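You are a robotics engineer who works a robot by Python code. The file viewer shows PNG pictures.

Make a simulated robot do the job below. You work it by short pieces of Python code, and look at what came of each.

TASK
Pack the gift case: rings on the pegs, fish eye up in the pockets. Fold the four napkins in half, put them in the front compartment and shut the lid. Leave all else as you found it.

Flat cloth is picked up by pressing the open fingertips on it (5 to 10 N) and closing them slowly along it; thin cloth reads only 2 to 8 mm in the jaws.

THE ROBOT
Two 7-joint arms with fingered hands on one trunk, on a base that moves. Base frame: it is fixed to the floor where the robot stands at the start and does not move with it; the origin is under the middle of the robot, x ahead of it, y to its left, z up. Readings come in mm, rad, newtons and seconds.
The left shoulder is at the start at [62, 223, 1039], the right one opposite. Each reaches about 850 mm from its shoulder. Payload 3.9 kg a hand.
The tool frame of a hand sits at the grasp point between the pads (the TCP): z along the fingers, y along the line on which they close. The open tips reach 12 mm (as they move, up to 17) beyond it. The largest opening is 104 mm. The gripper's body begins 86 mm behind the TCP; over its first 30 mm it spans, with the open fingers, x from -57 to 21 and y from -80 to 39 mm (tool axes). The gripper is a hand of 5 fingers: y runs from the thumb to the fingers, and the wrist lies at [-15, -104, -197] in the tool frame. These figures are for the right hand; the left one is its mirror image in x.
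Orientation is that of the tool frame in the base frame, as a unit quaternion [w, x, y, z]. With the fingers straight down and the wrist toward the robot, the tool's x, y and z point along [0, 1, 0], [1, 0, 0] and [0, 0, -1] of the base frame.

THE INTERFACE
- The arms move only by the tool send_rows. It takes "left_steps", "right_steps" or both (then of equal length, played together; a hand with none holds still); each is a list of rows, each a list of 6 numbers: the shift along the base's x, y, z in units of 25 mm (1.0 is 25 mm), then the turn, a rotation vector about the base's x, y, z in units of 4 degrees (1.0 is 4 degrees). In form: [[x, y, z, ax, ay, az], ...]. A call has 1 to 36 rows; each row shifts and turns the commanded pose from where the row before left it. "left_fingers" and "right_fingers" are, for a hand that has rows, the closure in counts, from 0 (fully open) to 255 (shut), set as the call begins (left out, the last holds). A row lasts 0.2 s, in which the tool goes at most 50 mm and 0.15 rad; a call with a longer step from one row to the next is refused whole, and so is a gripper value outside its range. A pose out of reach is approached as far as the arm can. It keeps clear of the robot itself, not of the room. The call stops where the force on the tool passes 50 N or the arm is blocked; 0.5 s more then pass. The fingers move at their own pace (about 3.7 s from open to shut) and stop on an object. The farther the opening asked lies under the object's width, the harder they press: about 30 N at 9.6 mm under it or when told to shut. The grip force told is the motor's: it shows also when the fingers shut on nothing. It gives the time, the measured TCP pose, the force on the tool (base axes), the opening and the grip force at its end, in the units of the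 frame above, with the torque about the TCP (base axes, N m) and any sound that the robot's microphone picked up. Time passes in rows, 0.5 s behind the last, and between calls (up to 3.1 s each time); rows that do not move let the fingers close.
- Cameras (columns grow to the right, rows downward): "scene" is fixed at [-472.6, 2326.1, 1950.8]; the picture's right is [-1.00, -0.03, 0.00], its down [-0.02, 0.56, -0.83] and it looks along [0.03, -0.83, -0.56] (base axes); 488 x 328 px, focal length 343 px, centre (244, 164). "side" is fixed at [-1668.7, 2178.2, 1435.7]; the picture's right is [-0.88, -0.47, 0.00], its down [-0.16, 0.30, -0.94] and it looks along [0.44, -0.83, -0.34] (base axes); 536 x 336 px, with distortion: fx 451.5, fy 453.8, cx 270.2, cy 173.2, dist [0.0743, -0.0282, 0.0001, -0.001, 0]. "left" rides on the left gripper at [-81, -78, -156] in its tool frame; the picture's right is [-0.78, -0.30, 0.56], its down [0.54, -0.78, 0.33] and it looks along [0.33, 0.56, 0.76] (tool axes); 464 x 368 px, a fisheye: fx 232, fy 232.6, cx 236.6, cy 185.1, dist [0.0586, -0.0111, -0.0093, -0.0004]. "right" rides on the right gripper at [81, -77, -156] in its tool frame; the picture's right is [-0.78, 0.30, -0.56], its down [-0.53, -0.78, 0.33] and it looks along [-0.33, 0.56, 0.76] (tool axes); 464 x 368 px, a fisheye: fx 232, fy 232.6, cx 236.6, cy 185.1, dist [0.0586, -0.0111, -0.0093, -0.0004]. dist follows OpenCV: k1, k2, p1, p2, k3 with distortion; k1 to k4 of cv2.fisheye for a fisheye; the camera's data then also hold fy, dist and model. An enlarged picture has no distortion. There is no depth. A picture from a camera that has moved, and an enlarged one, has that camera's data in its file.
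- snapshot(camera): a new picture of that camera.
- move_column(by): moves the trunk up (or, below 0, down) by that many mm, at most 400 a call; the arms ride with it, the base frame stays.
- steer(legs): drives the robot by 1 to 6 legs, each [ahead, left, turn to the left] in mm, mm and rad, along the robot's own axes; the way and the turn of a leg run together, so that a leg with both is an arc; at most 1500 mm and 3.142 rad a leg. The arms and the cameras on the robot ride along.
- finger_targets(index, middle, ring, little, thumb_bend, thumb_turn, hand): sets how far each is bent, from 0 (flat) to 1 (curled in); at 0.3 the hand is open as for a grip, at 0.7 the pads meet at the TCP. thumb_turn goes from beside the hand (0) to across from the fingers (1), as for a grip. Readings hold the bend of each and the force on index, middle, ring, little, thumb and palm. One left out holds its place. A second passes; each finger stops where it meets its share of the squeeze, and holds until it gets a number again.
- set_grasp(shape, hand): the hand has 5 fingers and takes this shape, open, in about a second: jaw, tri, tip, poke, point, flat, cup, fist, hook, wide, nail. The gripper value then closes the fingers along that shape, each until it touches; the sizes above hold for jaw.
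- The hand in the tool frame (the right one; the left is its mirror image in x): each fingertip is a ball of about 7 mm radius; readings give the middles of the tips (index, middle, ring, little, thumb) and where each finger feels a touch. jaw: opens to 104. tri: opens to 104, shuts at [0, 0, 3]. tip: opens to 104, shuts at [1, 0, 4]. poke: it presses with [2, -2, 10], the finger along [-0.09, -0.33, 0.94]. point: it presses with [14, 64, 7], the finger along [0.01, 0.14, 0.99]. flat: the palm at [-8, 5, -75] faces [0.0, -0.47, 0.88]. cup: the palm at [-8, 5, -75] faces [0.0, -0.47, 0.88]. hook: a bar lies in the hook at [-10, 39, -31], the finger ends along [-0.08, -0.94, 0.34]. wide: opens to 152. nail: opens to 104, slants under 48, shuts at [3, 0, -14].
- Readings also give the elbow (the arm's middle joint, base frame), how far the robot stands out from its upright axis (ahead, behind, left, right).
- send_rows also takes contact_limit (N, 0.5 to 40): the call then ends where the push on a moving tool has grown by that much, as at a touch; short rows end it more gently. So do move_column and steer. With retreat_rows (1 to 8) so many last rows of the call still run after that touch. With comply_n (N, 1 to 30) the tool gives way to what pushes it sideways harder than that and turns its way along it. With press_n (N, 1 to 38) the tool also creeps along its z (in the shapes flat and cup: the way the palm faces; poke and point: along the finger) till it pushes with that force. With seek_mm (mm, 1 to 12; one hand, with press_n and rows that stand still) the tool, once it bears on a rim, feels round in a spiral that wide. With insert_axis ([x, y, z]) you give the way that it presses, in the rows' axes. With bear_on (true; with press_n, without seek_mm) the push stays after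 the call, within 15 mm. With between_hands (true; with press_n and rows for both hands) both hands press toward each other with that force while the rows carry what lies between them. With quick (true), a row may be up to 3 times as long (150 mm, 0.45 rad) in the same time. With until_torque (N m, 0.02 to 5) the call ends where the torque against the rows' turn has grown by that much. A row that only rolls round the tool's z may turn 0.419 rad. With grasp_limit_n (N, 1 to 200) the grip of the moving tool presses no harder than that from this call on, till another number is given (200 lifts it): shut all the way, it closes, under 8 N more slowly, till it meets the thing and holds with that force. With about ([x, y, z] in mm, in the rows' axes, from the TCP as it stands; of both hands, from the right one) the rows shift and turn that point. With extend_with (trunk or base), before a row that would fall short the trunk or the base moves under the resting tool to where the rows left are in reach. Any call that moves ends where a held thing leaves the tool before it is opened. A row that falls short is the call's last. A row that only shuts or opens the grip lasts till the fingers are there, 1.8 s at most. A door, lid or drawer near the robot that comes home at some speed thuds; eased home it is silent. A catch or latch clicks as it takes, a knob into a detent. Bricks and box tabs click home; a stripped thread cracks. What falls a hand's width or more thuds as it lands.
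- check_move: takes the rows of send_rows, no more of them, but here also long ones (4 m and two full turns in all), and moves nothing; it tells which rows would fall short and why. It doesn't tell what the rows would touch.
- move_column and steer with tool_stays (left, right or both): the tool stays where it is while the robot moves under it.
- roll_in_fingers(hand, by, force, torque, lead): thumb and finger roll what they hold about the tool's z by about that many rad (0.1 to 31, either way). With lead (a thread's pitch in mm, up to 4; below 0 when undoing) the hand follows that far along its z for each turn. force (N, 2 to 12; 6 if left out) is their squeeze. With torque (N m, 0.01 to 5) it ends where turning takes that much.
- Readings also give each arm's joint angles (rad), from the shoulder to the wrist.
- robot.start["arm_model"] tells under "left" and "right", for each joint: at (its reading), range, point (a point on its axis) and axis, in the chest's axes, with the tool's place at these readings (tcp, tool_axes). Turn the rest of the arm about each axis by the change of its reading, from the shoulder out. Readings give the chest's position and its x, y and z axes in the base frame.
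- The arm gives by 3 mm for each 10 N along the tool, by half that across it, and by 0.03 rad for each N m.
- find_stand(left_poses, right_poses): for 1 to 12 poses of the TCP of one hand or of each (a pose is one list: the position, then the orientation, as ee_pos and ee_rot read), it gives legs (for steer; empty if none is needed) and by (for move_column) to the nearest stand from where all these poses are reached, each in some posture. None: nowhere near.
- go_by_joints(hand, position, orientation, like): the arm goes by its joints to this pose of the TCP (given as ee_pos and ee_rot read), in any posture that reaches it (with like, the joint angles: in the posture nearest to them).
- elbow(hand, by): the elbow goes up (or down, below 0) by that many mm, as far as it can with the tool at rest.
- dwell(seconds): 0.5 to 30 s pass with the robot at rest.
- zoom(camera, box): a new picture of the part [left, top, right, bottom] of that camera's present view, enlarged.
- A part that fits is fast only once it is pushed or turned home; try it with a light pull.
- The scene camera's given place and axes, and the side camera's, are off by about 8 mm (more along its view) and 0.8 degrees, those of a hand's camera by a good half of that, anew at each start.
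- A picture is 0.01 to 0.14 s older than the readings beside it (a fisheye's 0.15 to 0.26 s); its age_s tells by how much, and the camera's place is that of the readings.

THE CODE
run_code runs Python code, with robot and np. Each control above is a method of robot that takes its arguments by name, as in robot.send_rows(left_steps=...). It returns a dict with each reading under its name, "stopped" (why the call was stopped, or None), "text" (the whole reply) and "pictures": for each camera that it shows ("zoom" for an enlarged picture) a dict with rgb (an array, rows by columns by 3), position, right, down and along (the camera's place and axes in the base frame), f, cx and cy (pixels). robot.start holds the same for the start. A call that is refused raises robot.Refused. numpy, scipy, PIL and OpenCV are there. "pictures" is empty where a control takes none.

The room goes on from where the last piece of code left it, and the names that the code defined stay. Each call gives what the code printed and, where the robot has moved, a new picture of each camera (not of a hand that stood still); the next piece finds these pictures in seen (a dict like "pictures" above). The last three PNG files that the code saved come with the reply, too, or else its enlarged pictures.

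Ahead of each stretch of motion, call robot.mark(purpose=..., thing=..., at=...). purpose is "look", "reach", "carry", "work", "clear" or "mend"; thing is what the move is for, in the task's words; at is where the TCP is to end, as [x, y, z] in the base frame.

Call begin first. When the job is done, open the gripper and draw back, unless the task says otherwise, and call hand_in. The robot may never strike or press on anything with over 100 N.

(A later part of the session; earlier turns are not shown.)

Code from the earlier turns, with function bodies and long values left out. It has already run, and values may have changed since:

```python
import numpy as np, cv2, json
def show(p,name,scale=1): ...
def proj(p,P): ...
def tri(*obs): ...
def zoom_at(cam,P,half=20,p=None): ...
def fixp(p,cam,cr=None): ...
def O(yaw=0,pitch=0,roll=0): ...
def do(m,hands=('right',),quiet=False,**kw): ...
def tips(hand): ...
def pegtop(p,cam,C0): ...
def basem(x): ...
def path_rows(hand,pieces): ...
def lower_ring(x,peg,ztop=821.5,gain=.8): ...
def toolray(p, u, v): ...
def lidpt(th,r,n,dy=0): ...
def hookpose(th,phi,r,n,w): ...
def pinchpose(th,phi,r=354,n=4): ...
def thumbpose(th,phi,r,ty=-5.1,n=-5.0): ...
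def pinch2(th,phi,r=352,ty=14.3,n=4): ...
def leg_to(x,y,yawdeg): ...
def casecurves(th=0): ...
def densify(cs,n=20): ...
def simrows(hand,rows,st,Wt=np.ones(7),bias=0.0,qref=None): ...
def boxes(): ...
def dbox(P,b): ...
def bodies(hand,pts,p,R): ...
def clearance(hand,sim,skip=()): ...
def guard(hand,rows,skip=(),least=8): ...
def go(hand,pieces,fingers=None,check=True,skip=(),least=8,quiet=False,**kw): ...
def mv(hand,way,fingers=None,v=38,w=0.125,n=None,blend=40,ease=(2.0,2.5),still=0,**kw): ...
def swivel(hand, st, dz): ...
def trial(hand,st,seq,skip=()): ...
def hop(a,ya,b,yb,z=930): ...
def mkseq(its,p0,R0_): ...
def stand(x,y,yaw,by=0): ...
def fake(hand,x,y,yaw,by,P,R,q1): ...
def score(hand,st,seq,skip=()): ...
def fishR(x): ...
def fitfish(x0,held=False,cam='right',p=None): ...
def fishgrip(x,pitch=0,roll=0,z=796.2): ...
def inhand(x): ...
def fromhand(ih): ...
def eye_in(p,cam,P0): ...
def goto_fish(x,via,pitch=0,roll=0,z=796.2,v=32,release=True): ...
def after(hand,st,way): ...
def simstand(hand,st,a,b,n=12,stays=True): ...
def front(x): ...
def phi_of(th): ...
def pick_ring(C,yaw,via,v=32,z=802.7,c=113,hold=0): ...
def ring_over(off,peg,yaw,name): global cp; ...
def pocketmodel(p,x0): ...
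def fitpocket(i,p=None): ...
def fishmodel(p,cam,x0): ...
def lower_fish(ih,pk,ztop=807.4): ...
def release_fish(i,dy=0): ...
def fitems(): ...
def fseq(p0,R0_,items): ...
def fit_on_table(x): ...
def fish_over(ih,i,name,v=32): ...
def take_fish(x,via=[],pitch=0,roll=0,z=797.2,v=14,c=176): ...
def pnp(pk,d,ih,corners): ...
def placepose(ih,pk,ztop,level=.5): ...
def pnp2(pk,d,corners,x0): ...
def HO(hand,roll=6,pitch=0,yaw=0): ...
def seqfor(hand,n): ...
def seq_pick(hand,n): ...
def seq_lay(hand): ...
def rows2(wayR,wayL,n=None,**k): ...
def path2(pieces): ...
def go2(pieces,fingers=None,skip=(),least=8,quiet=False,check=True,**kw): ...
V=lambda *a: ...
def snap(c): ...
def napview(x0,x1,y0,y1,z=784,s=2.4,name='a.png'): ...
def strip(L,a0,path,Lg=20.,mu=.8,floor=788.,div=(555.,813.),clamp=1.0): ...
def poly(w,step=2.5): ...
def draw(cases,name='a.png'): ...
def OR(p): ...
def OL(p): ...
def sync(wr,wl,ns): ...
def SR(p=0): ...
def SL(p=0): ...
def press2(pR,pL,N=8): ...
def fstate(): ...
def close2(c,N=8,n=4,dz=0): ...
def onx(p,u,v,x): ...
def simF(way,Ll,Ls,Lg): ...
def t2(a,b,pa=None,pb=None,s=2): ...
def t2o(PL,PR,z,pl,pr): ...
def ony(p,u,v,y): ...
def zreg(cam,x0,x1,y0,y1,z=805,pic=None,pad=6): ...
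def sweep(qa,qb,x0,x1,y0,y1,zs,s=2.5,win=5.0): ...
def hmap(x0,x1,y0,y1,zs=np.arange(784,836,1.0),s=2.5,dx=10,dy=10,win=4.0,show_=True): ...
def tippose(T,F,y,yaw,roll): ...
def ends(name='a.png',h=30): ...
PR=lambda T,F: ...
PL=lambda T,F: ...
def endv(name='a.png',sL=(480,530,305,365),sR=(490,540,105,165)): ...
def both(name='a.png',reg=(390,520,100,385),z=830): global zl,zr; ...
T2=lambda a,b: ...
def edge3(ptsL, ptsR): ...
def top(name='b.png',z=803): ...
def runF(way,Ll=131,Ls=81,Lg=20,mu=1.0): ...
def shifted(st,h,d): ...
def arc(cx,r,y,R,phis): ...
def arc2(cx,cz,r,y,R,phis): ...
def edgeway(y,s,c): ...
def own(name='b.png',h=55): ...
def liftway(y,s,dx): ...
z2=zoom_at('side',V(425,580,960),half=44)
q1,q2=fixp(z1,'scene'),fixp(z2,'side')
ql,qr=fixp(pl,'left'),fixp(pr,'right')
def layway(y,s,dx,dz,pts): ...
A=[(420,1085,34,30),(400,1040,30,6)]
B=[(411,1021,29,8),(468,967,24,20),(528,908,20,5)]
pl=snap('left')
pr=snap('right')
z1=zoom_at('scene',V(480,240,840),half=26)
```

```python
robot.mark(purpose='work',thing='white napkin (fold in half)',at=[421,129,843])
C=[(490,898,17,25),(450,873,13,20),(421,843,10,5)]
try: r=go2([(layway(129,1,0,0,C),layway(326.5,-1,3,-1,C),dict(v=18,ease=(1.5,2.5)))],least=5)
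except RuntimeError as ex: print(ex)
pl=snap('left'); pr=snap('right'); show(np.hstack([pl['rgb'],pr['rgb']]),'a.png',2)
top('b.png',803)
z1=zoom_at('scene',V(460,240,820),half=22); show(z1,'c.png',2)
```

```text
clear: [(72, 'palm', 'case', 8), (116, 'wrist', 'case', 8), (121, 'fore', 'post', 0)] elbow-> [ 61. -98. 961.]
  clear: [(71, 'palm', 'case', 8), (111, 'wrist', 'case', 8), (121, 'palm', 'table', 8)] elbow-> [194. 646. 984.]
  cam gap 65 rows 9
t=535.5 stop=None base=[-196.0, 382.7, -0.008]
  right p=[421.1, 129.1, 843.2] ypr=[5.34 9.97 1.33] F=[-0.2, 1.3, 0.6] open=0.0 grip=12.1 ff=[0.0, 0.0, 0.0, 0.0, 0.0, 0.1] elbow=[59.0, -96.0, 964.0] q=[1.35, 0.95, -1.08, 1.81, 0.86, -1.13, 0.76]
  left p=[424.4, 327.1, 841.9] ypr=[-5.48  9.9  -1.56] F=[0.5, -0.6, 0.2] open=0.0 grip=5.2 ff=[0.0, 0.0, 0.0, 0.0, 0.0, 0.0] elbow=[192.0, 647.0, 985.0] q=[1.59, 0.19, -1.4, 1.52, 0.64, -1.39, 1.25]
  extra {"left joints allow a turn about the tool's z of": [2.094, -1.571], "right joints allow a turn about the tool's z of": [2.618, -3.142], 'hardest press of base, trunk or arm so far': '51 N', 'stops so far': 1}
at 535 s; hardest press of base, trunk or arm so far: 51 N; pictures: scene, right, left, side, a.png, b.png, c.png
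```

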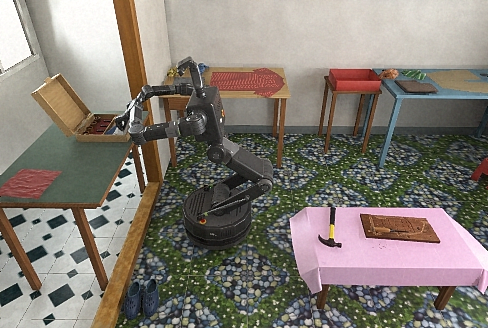

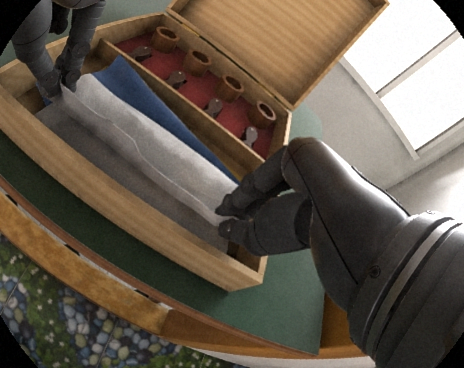

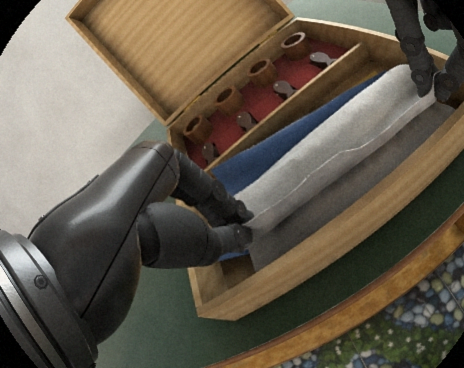

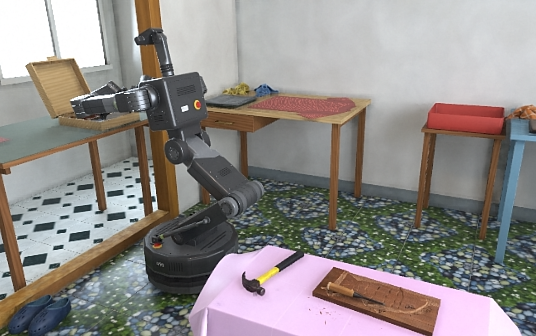

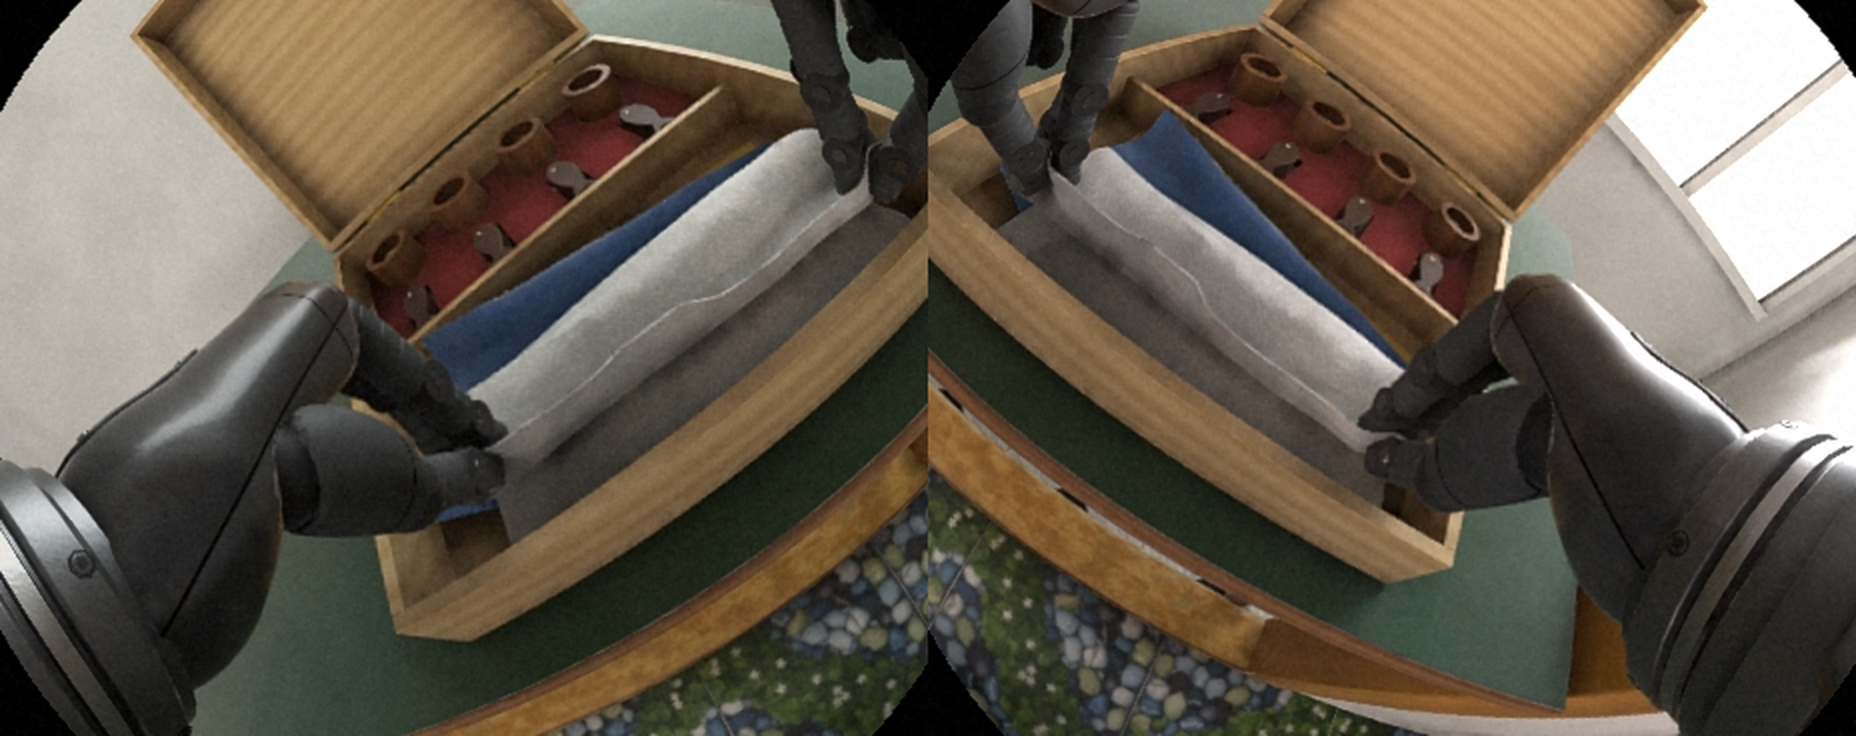

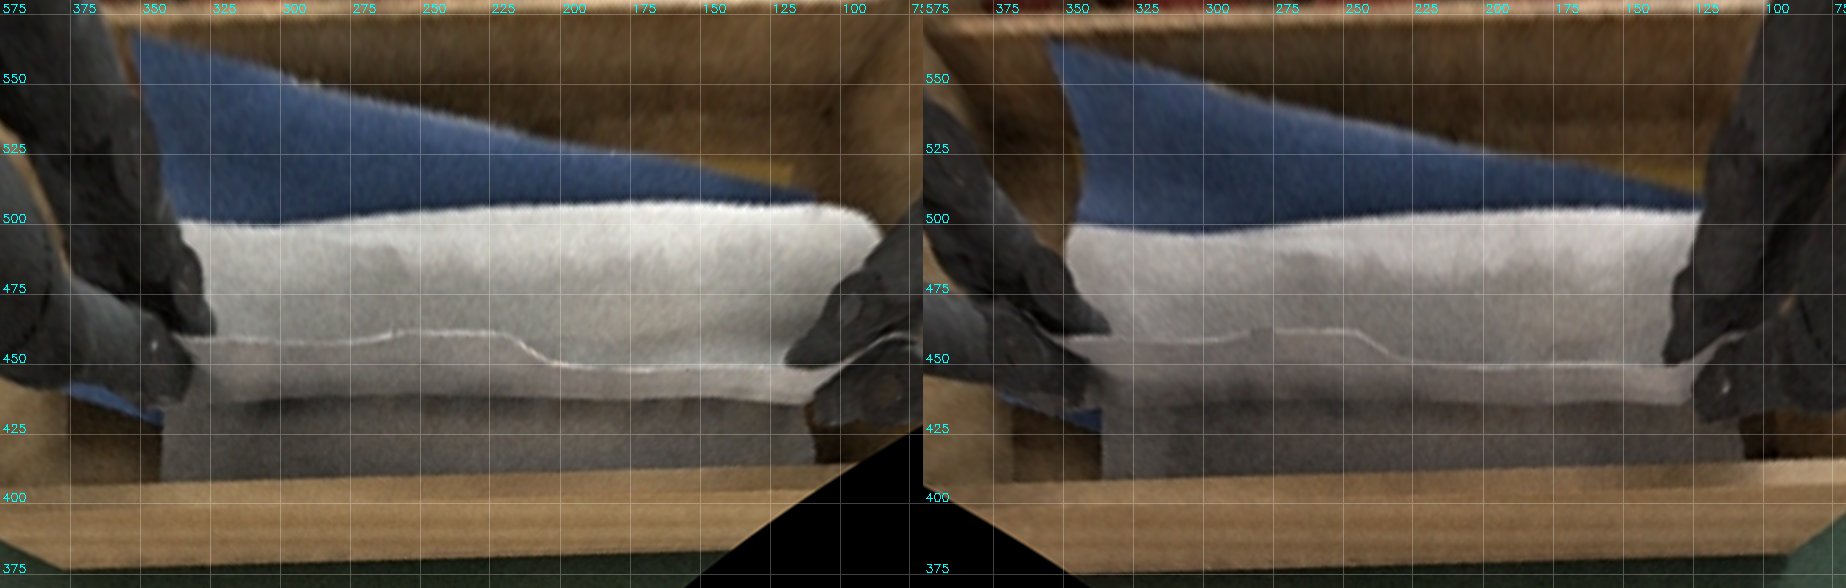

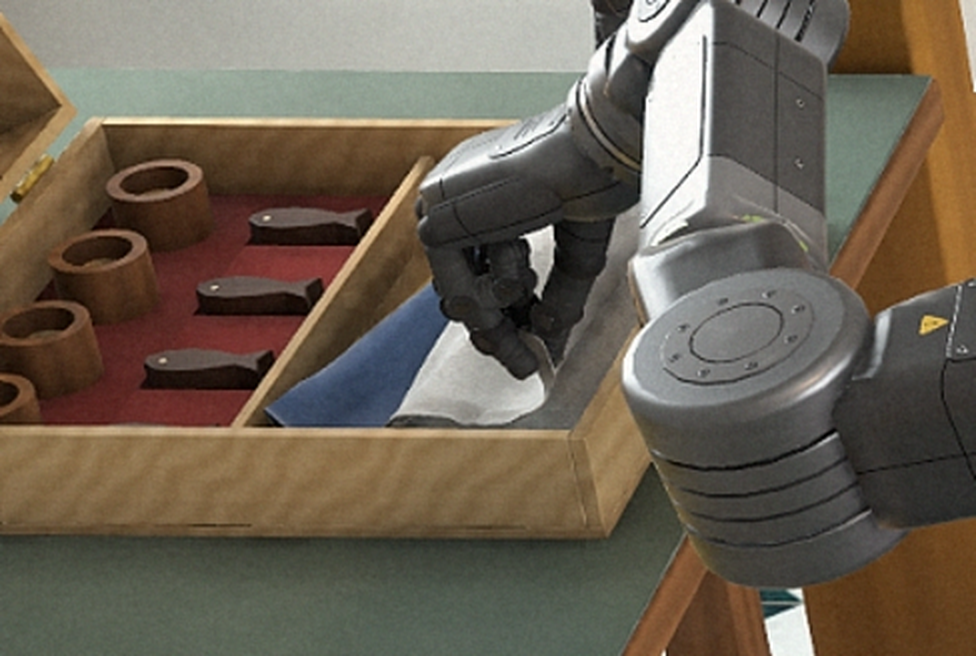

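```python
z1=zoom_at('scene',V(465,350,818),half=11); show(z1,'a.png',2)
r6=hmap(430,520,150,310,zs=np.arange(784,850,1.0),dx=6,dy=16,win=2.5,s=3)
```

```text
x\y  305   289   273   257   241   225   209   193   177   161 
  515  837   830   829   825?  835   821   816   791?  817?  792?
  509  839   839   833   830   824   824   821   796?  822?  839?
  503  843   844   837   834   833   829   825   800?  827?  844?
  497  792?  849   840   839   836   833   831   830?  832?  821 
  491  849?  827?  844   844   842   838   835   831?  836?  802?
  485  842?  844?  813?  848   846   843   840   836?  788?  832?
  479  849?  841?  819?  849   849   846   843   842?  803?  818?
  473  814?  842?  803?  825?  822?  849   848   848?  845?  818?
  467  813?  800?  830?  831?  818?  809?  849?  784?  847?  834?
  461  801?  789?  787   837?  788?  830?  823?  784   827?  840?
  455  804   790?  795   794   795   784   837?  787   785   785 
  449  805   791?  803?  818   801   792?  785?  796   793   792 
  443  810   820   809?  823   804   798?  786?  803   801   803 
  437  819   826   822   818   809?  794?  813?  812   807   813 
  431  817   823   825   823   821   796   818   818   817   816
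at 535 s; hardest press of base, trunk or arm so far: 51 N; pictures: a.png
```

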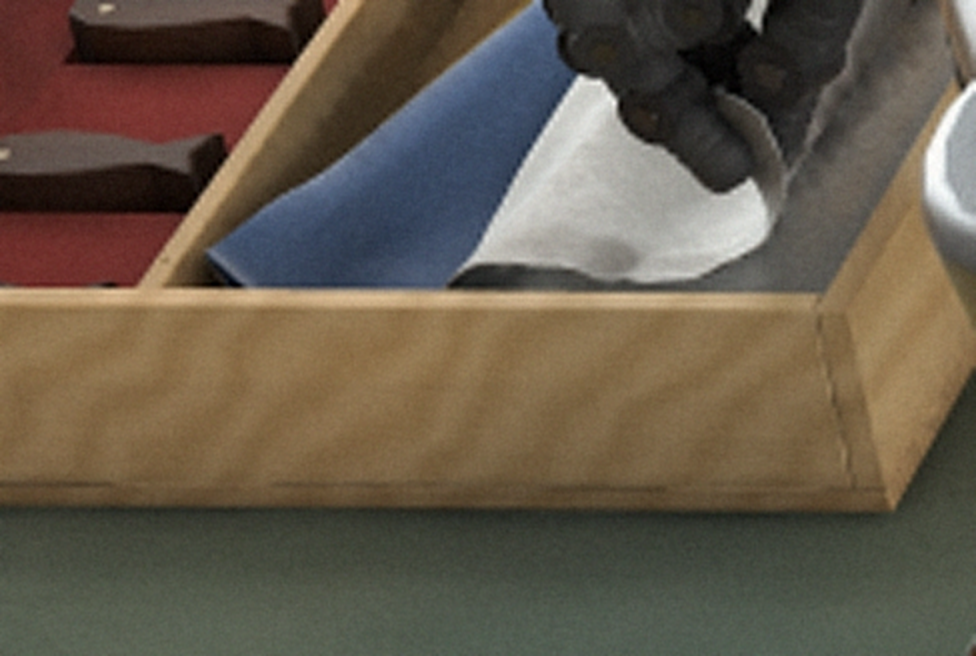

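```python
q1=fixp(z1,'scene')
pts=[(450,284),(470,263),(540,266),(620,282),(690,277),(745,255),(772,232),(783,185),(765,125),(722,90)]
for y in (345,352):
    P=np.array([ony(q1,u/2,v/2,y) for u,v in pts]); print(y,P[:,[0,2]].round().tolist(),np.linalg.norm(np.diff(P,axis=0),axis=1).sum())
print(np.array(proj(q1,tips('left')[[0,1,4]]))*2, tips('left')[[0,1,4]])
print('rim',ony(q1,822/2,298/2,385),ony(q1,147/2,290/2,385))
```

```text
345 [[495.0, 807.0], [489.0, 813.0], [473.0, 813.0], [455.0, 809.0], [439.0, 811.0], [425.0, 817.0], [418.0, 823.0], [413.0, 835.0], [414.0, 850.0], [422.0, 859.0]] 123.3600969433649
352 [[491.0, 811.0], [486.0, 817.0], [470.0, 817.0], [452.0, 813.0], [436.0, 815.0], [422.0, 821.0], [415.0, 827.0], [410.0, 839.0], [411.0, 854.0], [419.0, 863.0]] 122.92708985613328
[[746.77 110.5 ]
 [734.49 154.35]
 [779.74 129.28]] [[430.04 316.99 838.54]
 [427.22 334.73 836.97]
 [420.34 323.88 837.69]]
rim [392.25 385.   829.09] [544.65 385.   826.92]
at 535 s; hardest press of base, trunk or arm so far: 51 N; pictures: none, as the robot has not moved
```

```python
def runE(way,L=224,Lg=16,mu=1.0,floor=795):
    pa=poly([(950-x,z-5,-p) for x,z,p in way],3.0)
    return [np.c_[950-X[:,0],X[:,1]] for X in strip(L,0,pa,Lg,mu=mu,div=(558,830.6),floor=floor)]
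base_=[(398,1040,0),(402,1024,0),(416,1019,0),(468,965,10),(528,906,20)]
def rep(o):
    X=o[-1]; k=X[:,0].argmax(); s=np.r_[0,np.cumsum(np.linalg.norm(np.diff(X,axis=0),axis=1))]
    return 'bottom edge %.0f fold %.0f top len %.0f bottom len %.0f'%(X[-1,0],X[k,0],s[k]+15,s[-1]-s[k])
cases=[]
for Lg in (13,17,21):
    o=runE(base_+[(490,897,17),(450,872,13),(422,842,10)],Lg=Lg); print(Lg,'actual',rep(o)); cases.append([o,o[-1:]])
for Lg in (13,17,21):
    o=runE(base_+[(480,868,17),(446,838,12),(440,830,10)],Lg=Lg); print(Lg,'line',rep(o)); cases.append([o,o[-1:]])
draw(cases,'a.png')
```

```text
13 actual bottom edge 402 fold 502 top len 131 bottom len 108
17 actual bottom edge 401 fold 504 top len 131 bottom len 108
21 actual bottom edge 401 fold 504 top len 131 bottom len 108
13 line bottom edge 401 fold 518 top len 123 bottom len 116
17 line bottom edge 401 fold 517 top len 123 bottom len 116
21 line bottom edge 401 fold 516 top len 123 bottom len 116
at 535 s; hardest press of base, trunk or arm so far: 51 N; pictures: a.png
```

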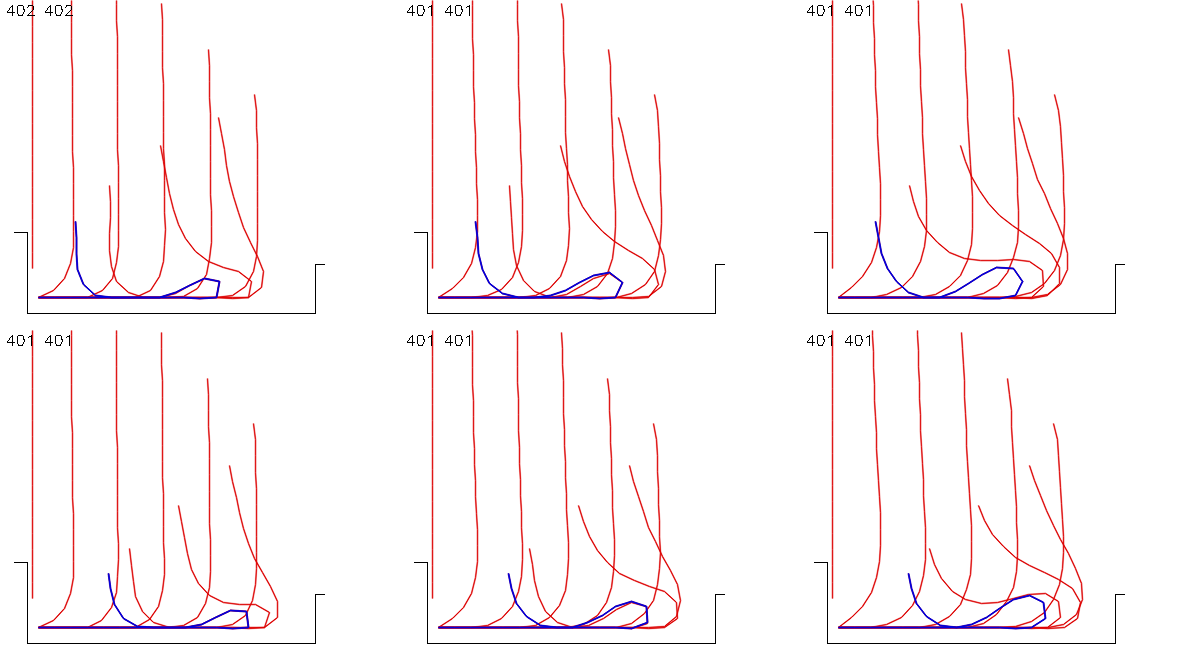

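```python
robot.mark(purpose='work',thing='white napkin (fold in half, edges even)',at=[446,129,828])
U=[(446,873,13,20),(492,901,17,20),(529,908,20,5)]; D=[(482,864,17,20),(446,828,12,5)]
DL=[(485,862,17,20),(451,826,12,5)]
try: r=go2([(layway(129,1,0,0,U),layway(326.5,-1,3,-3,U),dict(v=22,ease=(1.5,1.5))),(layway(128,1,0,0,D),layway(325.5,-1,0,0,DL),dict(v=17,ease=(1.5,2.5)))],least=5)
except RuntimeError as ex: print(ex)
pl=snap('left'); pr=snap('right'); show(np.hstack([pl['rgb'],pr['rgb']]),'a.png',2)
top('b.png',803)
z1=zoom_at('scene',V(475,300,818),half=16); show(z1,'c.png',2)
```

```text
clear: [(57, 'palm', 'case', 16), (91, 'wrist', 'case', 16), (107, 'palm', 'table', 16)] elbow-> [ 69. -89. 952.]
  clear: [(55, 'palm', 'case', 16), (86, 'wrist', 'case', 16), (105, 'palm', 'table', 16)] elbow-> [194. 638. 976.]
  cam gap 65 rows 17
t=539.4 stop=None base=[-196.0, 382.7, -0.008]
  right p=[446.4, 128.2, 827.7] ypr=[ 5.63 11.78  1.54] F=[-0.2, 0.7, 0.4] open=0.0 grip=12.0 ff=[0.0, 0.0, 0.0, 0.0, 0.0, 0.0] elbow=[66.0, -86.0, 953.0] q=[1.32, 0.9, -1.07, 1.72, 0.81, -1.05, 0.72]
  left p=[450.4, 325.4, 826.1] ypr=[-5.46 11.78 -1.56] F=[0.5, 0.0, 0.0] open=0.0 grip=5.6 ff=[0.0, 0.0, 0.0, 0.0, 0.0, 0.1] elbow=[191.0, 639.0, 975.1] q=[1.56, 0.16, -1.41, 1.42, 0.58, -1.3, 1.22]
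  extra {"left joints allow a turn about the tool's z of": [1.92, -1.396], "right joints allow a turn about the tool's z of": [2.967, -2.269], 'hardest press of base, trunk or arm so far': '51 N', 'stops so far': 1}
at 539 s; hardest press of base, trunk or arm so far: 51 N; pictures: scene, right, left, side, a.png, b.png, c.png
```

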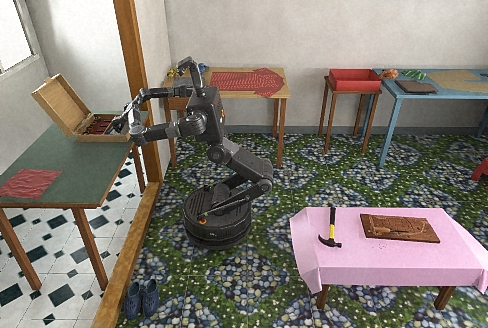

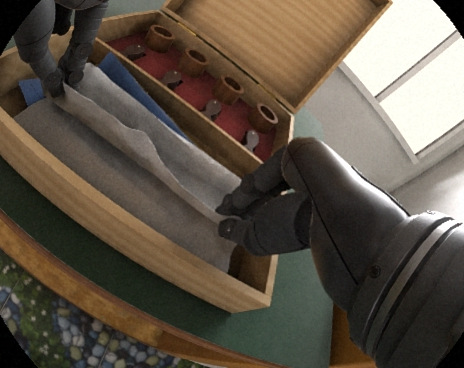

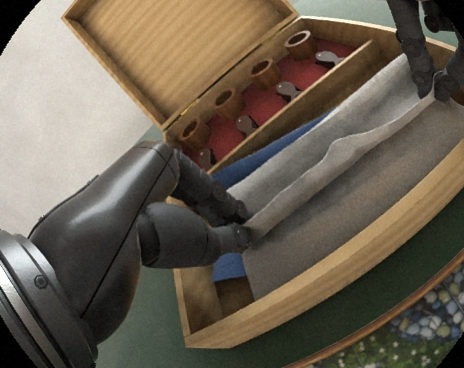

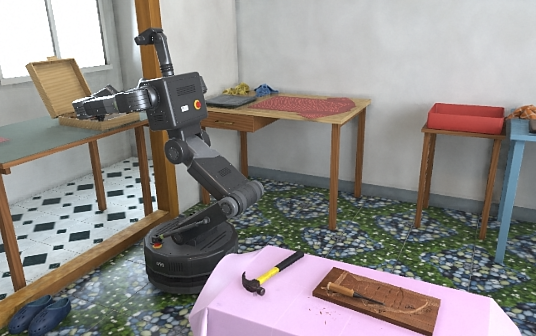

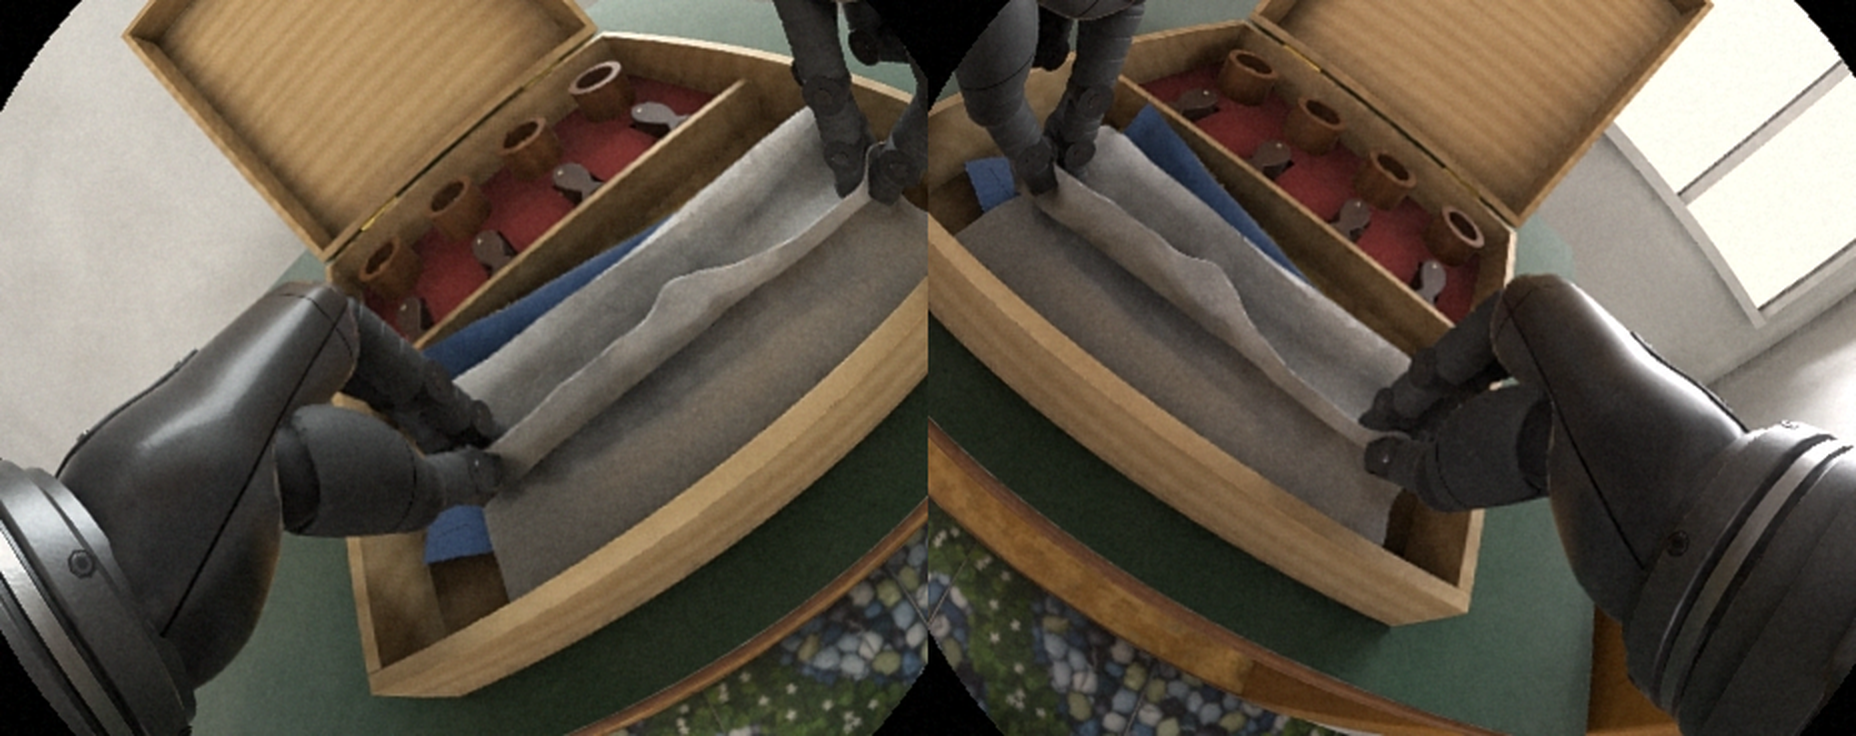

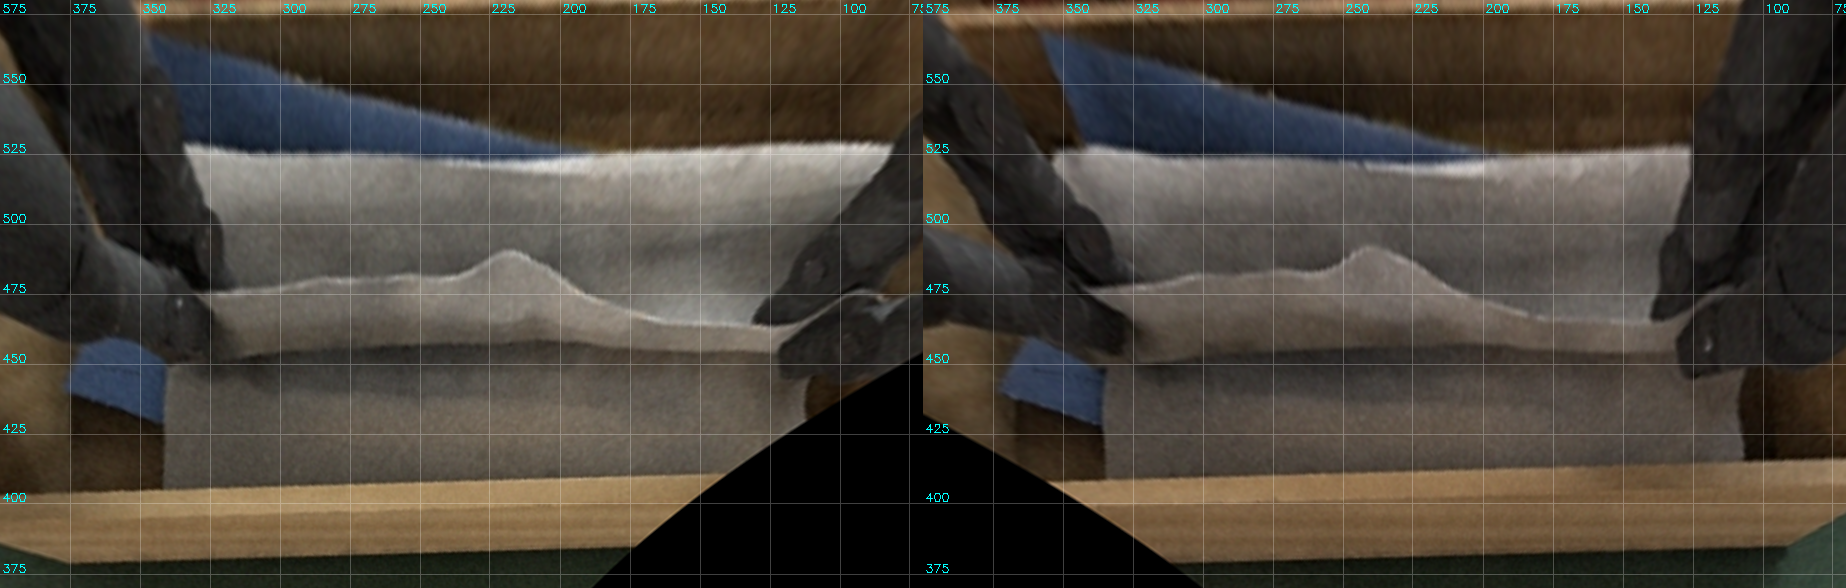

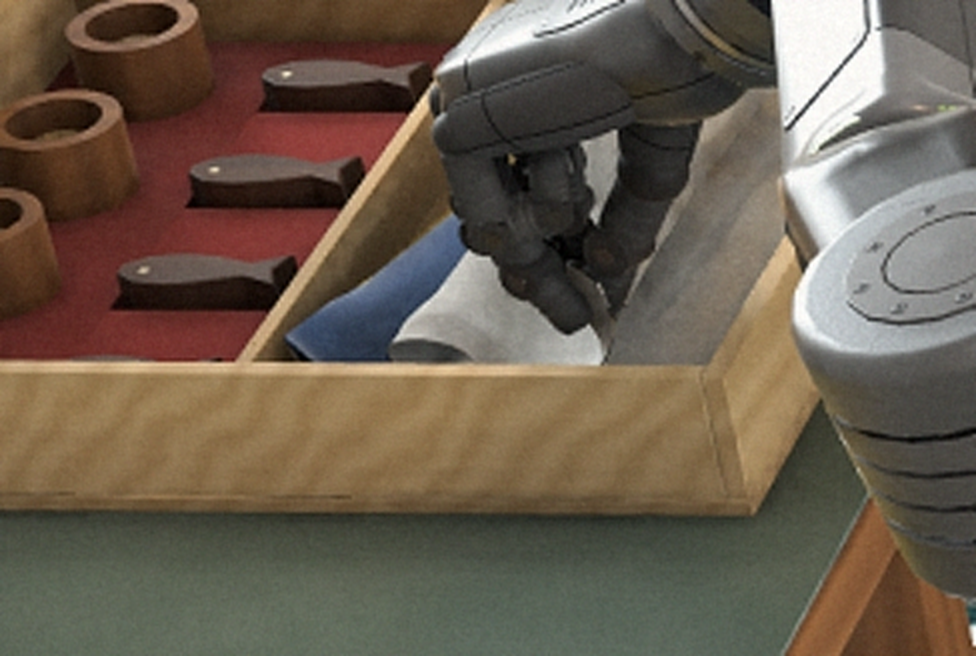

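```python
robot.mark(purpose='clear',thing='white napkin',at=[450,128,900])
E1=[(440,833,0,8),(430,840,-10,8),(436,870,-4,15),(465,905,0,5)]
try: r=go2([('hold',1),(layway(128,1,0,0,E1),layway(326,-1,0,0,E1),dict(n=12,ease=(2,2)))],fingers=196,least=5)
except RuntimeError as ex: print(ex)
pl=snap('left'); pr=snap('right'); show(np.hstack([pl['rgb'],pr['rgb']]),'a.png',2)
top('b.png',800)
z1=zoom_at('scene',V(475,260,818),half=22); show(z1,'c.png',2)
```

```text
clear: [(56, 'palm', 'case', 0), (91, 'wrist', 'case', 0), (107, 'palm', 'table', 0)] elbow-> [120. -51. 999.]
  clear: [(55, 'palm', 'case', 0), (86, 'wrist', 'case', 0), (105, 'palm', 'table', 0)] elbow-> [ 201.  602. 1032.]
  cam gap 54 rows 13
Traceback (most recent call last):
  File "code231", line 3, in <module>
    try: r=go2([('hold',1),(layway(128,1,0,0,E1),layway(326,-1,0,0,E1),dict(n=12,ease=(2,2)))],fingers=196,least=5)
           ~~~^^^^^^^^^^^^^^^^^^^^^^^^^^^^^^^^^^^^^^^^^^^^^^^^^^^^^^^^^^^^^^^^^^^^^^^^^^^^^^^^^^^^^^^^^^^^^^^^^^^^^
  File "code124", line 18, in go2
    guard('right',a,skip,least); guard('left',b,skip,least); print('  cam gap',round(gap),'rows',len(a)); assert gap>55
                                                                                                                 ^^^^^^
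AssertionError
at 539 s; hardest press of base, trunk or arm so far: 51 N; pictures: scene, side
```

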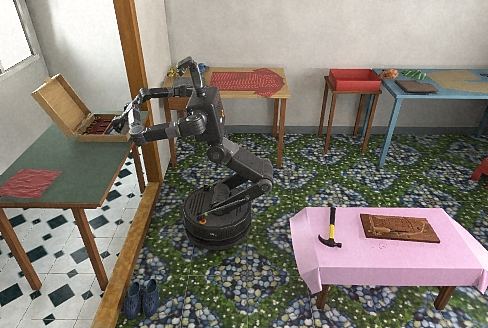

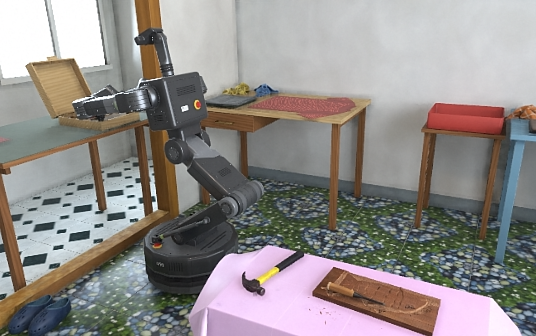

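```python
try: r=go2([('hold',1),(layway(125.5,1,0,0,E1),layway(328.5,-1,0,0,E1),dict(n=12,ease=(2,2)))],fingers=196,least=5)
except RuntimeError as ex: print(ex)
pl=snap('left'); pr=snap('right'); show(np.hstack([pl['rgb'],pr['rgb']]),'a.png',2)
top('b.png',800)
z1=zoom_at('scene',V(475,260,818),half=22); show(z1,'c.png',2)
```

```text
clear: [(56, 'palm', 'case', 0), (91, 'wrist', 'case', 0), (107, 'palm', 'table', 0)] elbow-> [119. -52. 999.]
  clear: [(55, 'palm', 'case', 0), (86, 'wrist', 'case', 0), (105, 'palm', 'table', 0)] elbow-> [ 201.  605. 1032.]
  cam gap 59 rows 13
t=543.1 stop=None base=[-196.0, 382.7, -0.008]
  right p=[464.8, 125.7, 905.5] ypr=[ 5.68 -0.09  1.47] F=[-0.3, 0.1, 0.2] open=25.0 grip=0.0 ff=[0.0, 0.0, 0.0, 0.0, 0.0, 0.0] elbow=[116.0, -51.0, 1001.0] q=[1.58, 0.75, -1.06, 1.44, 1.09, -1.35, 0.5]
  left p=[465.4, 328.3, 905.3] ypr=[-5.59  0.4  -1.6 ] F=[0.4, 0.6, -0.2] open=24.2 grip=0.1 ff=[0.0, 0.0, 0.0, 0.0, 0.0, 0.0] elbow=[199.0, 609.0, 1034.0] q=[1.74, 0.07, -1.3, 1.15, 0.92, -1.4, 0.96]
  extra {"left joints allow a turn about the tool's z of": [1.396, -0.873], "right joints allow a turn about the tool's z of": [1.92, -1.396], 'hardest press of base, trunk or arm so far': '51 N', 'stops so far': 1}
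at 543 s; hardest press of base, trunk or arm so far: 51 N; pictures: scene, right, left, side, a.png, b.png, c.png
```

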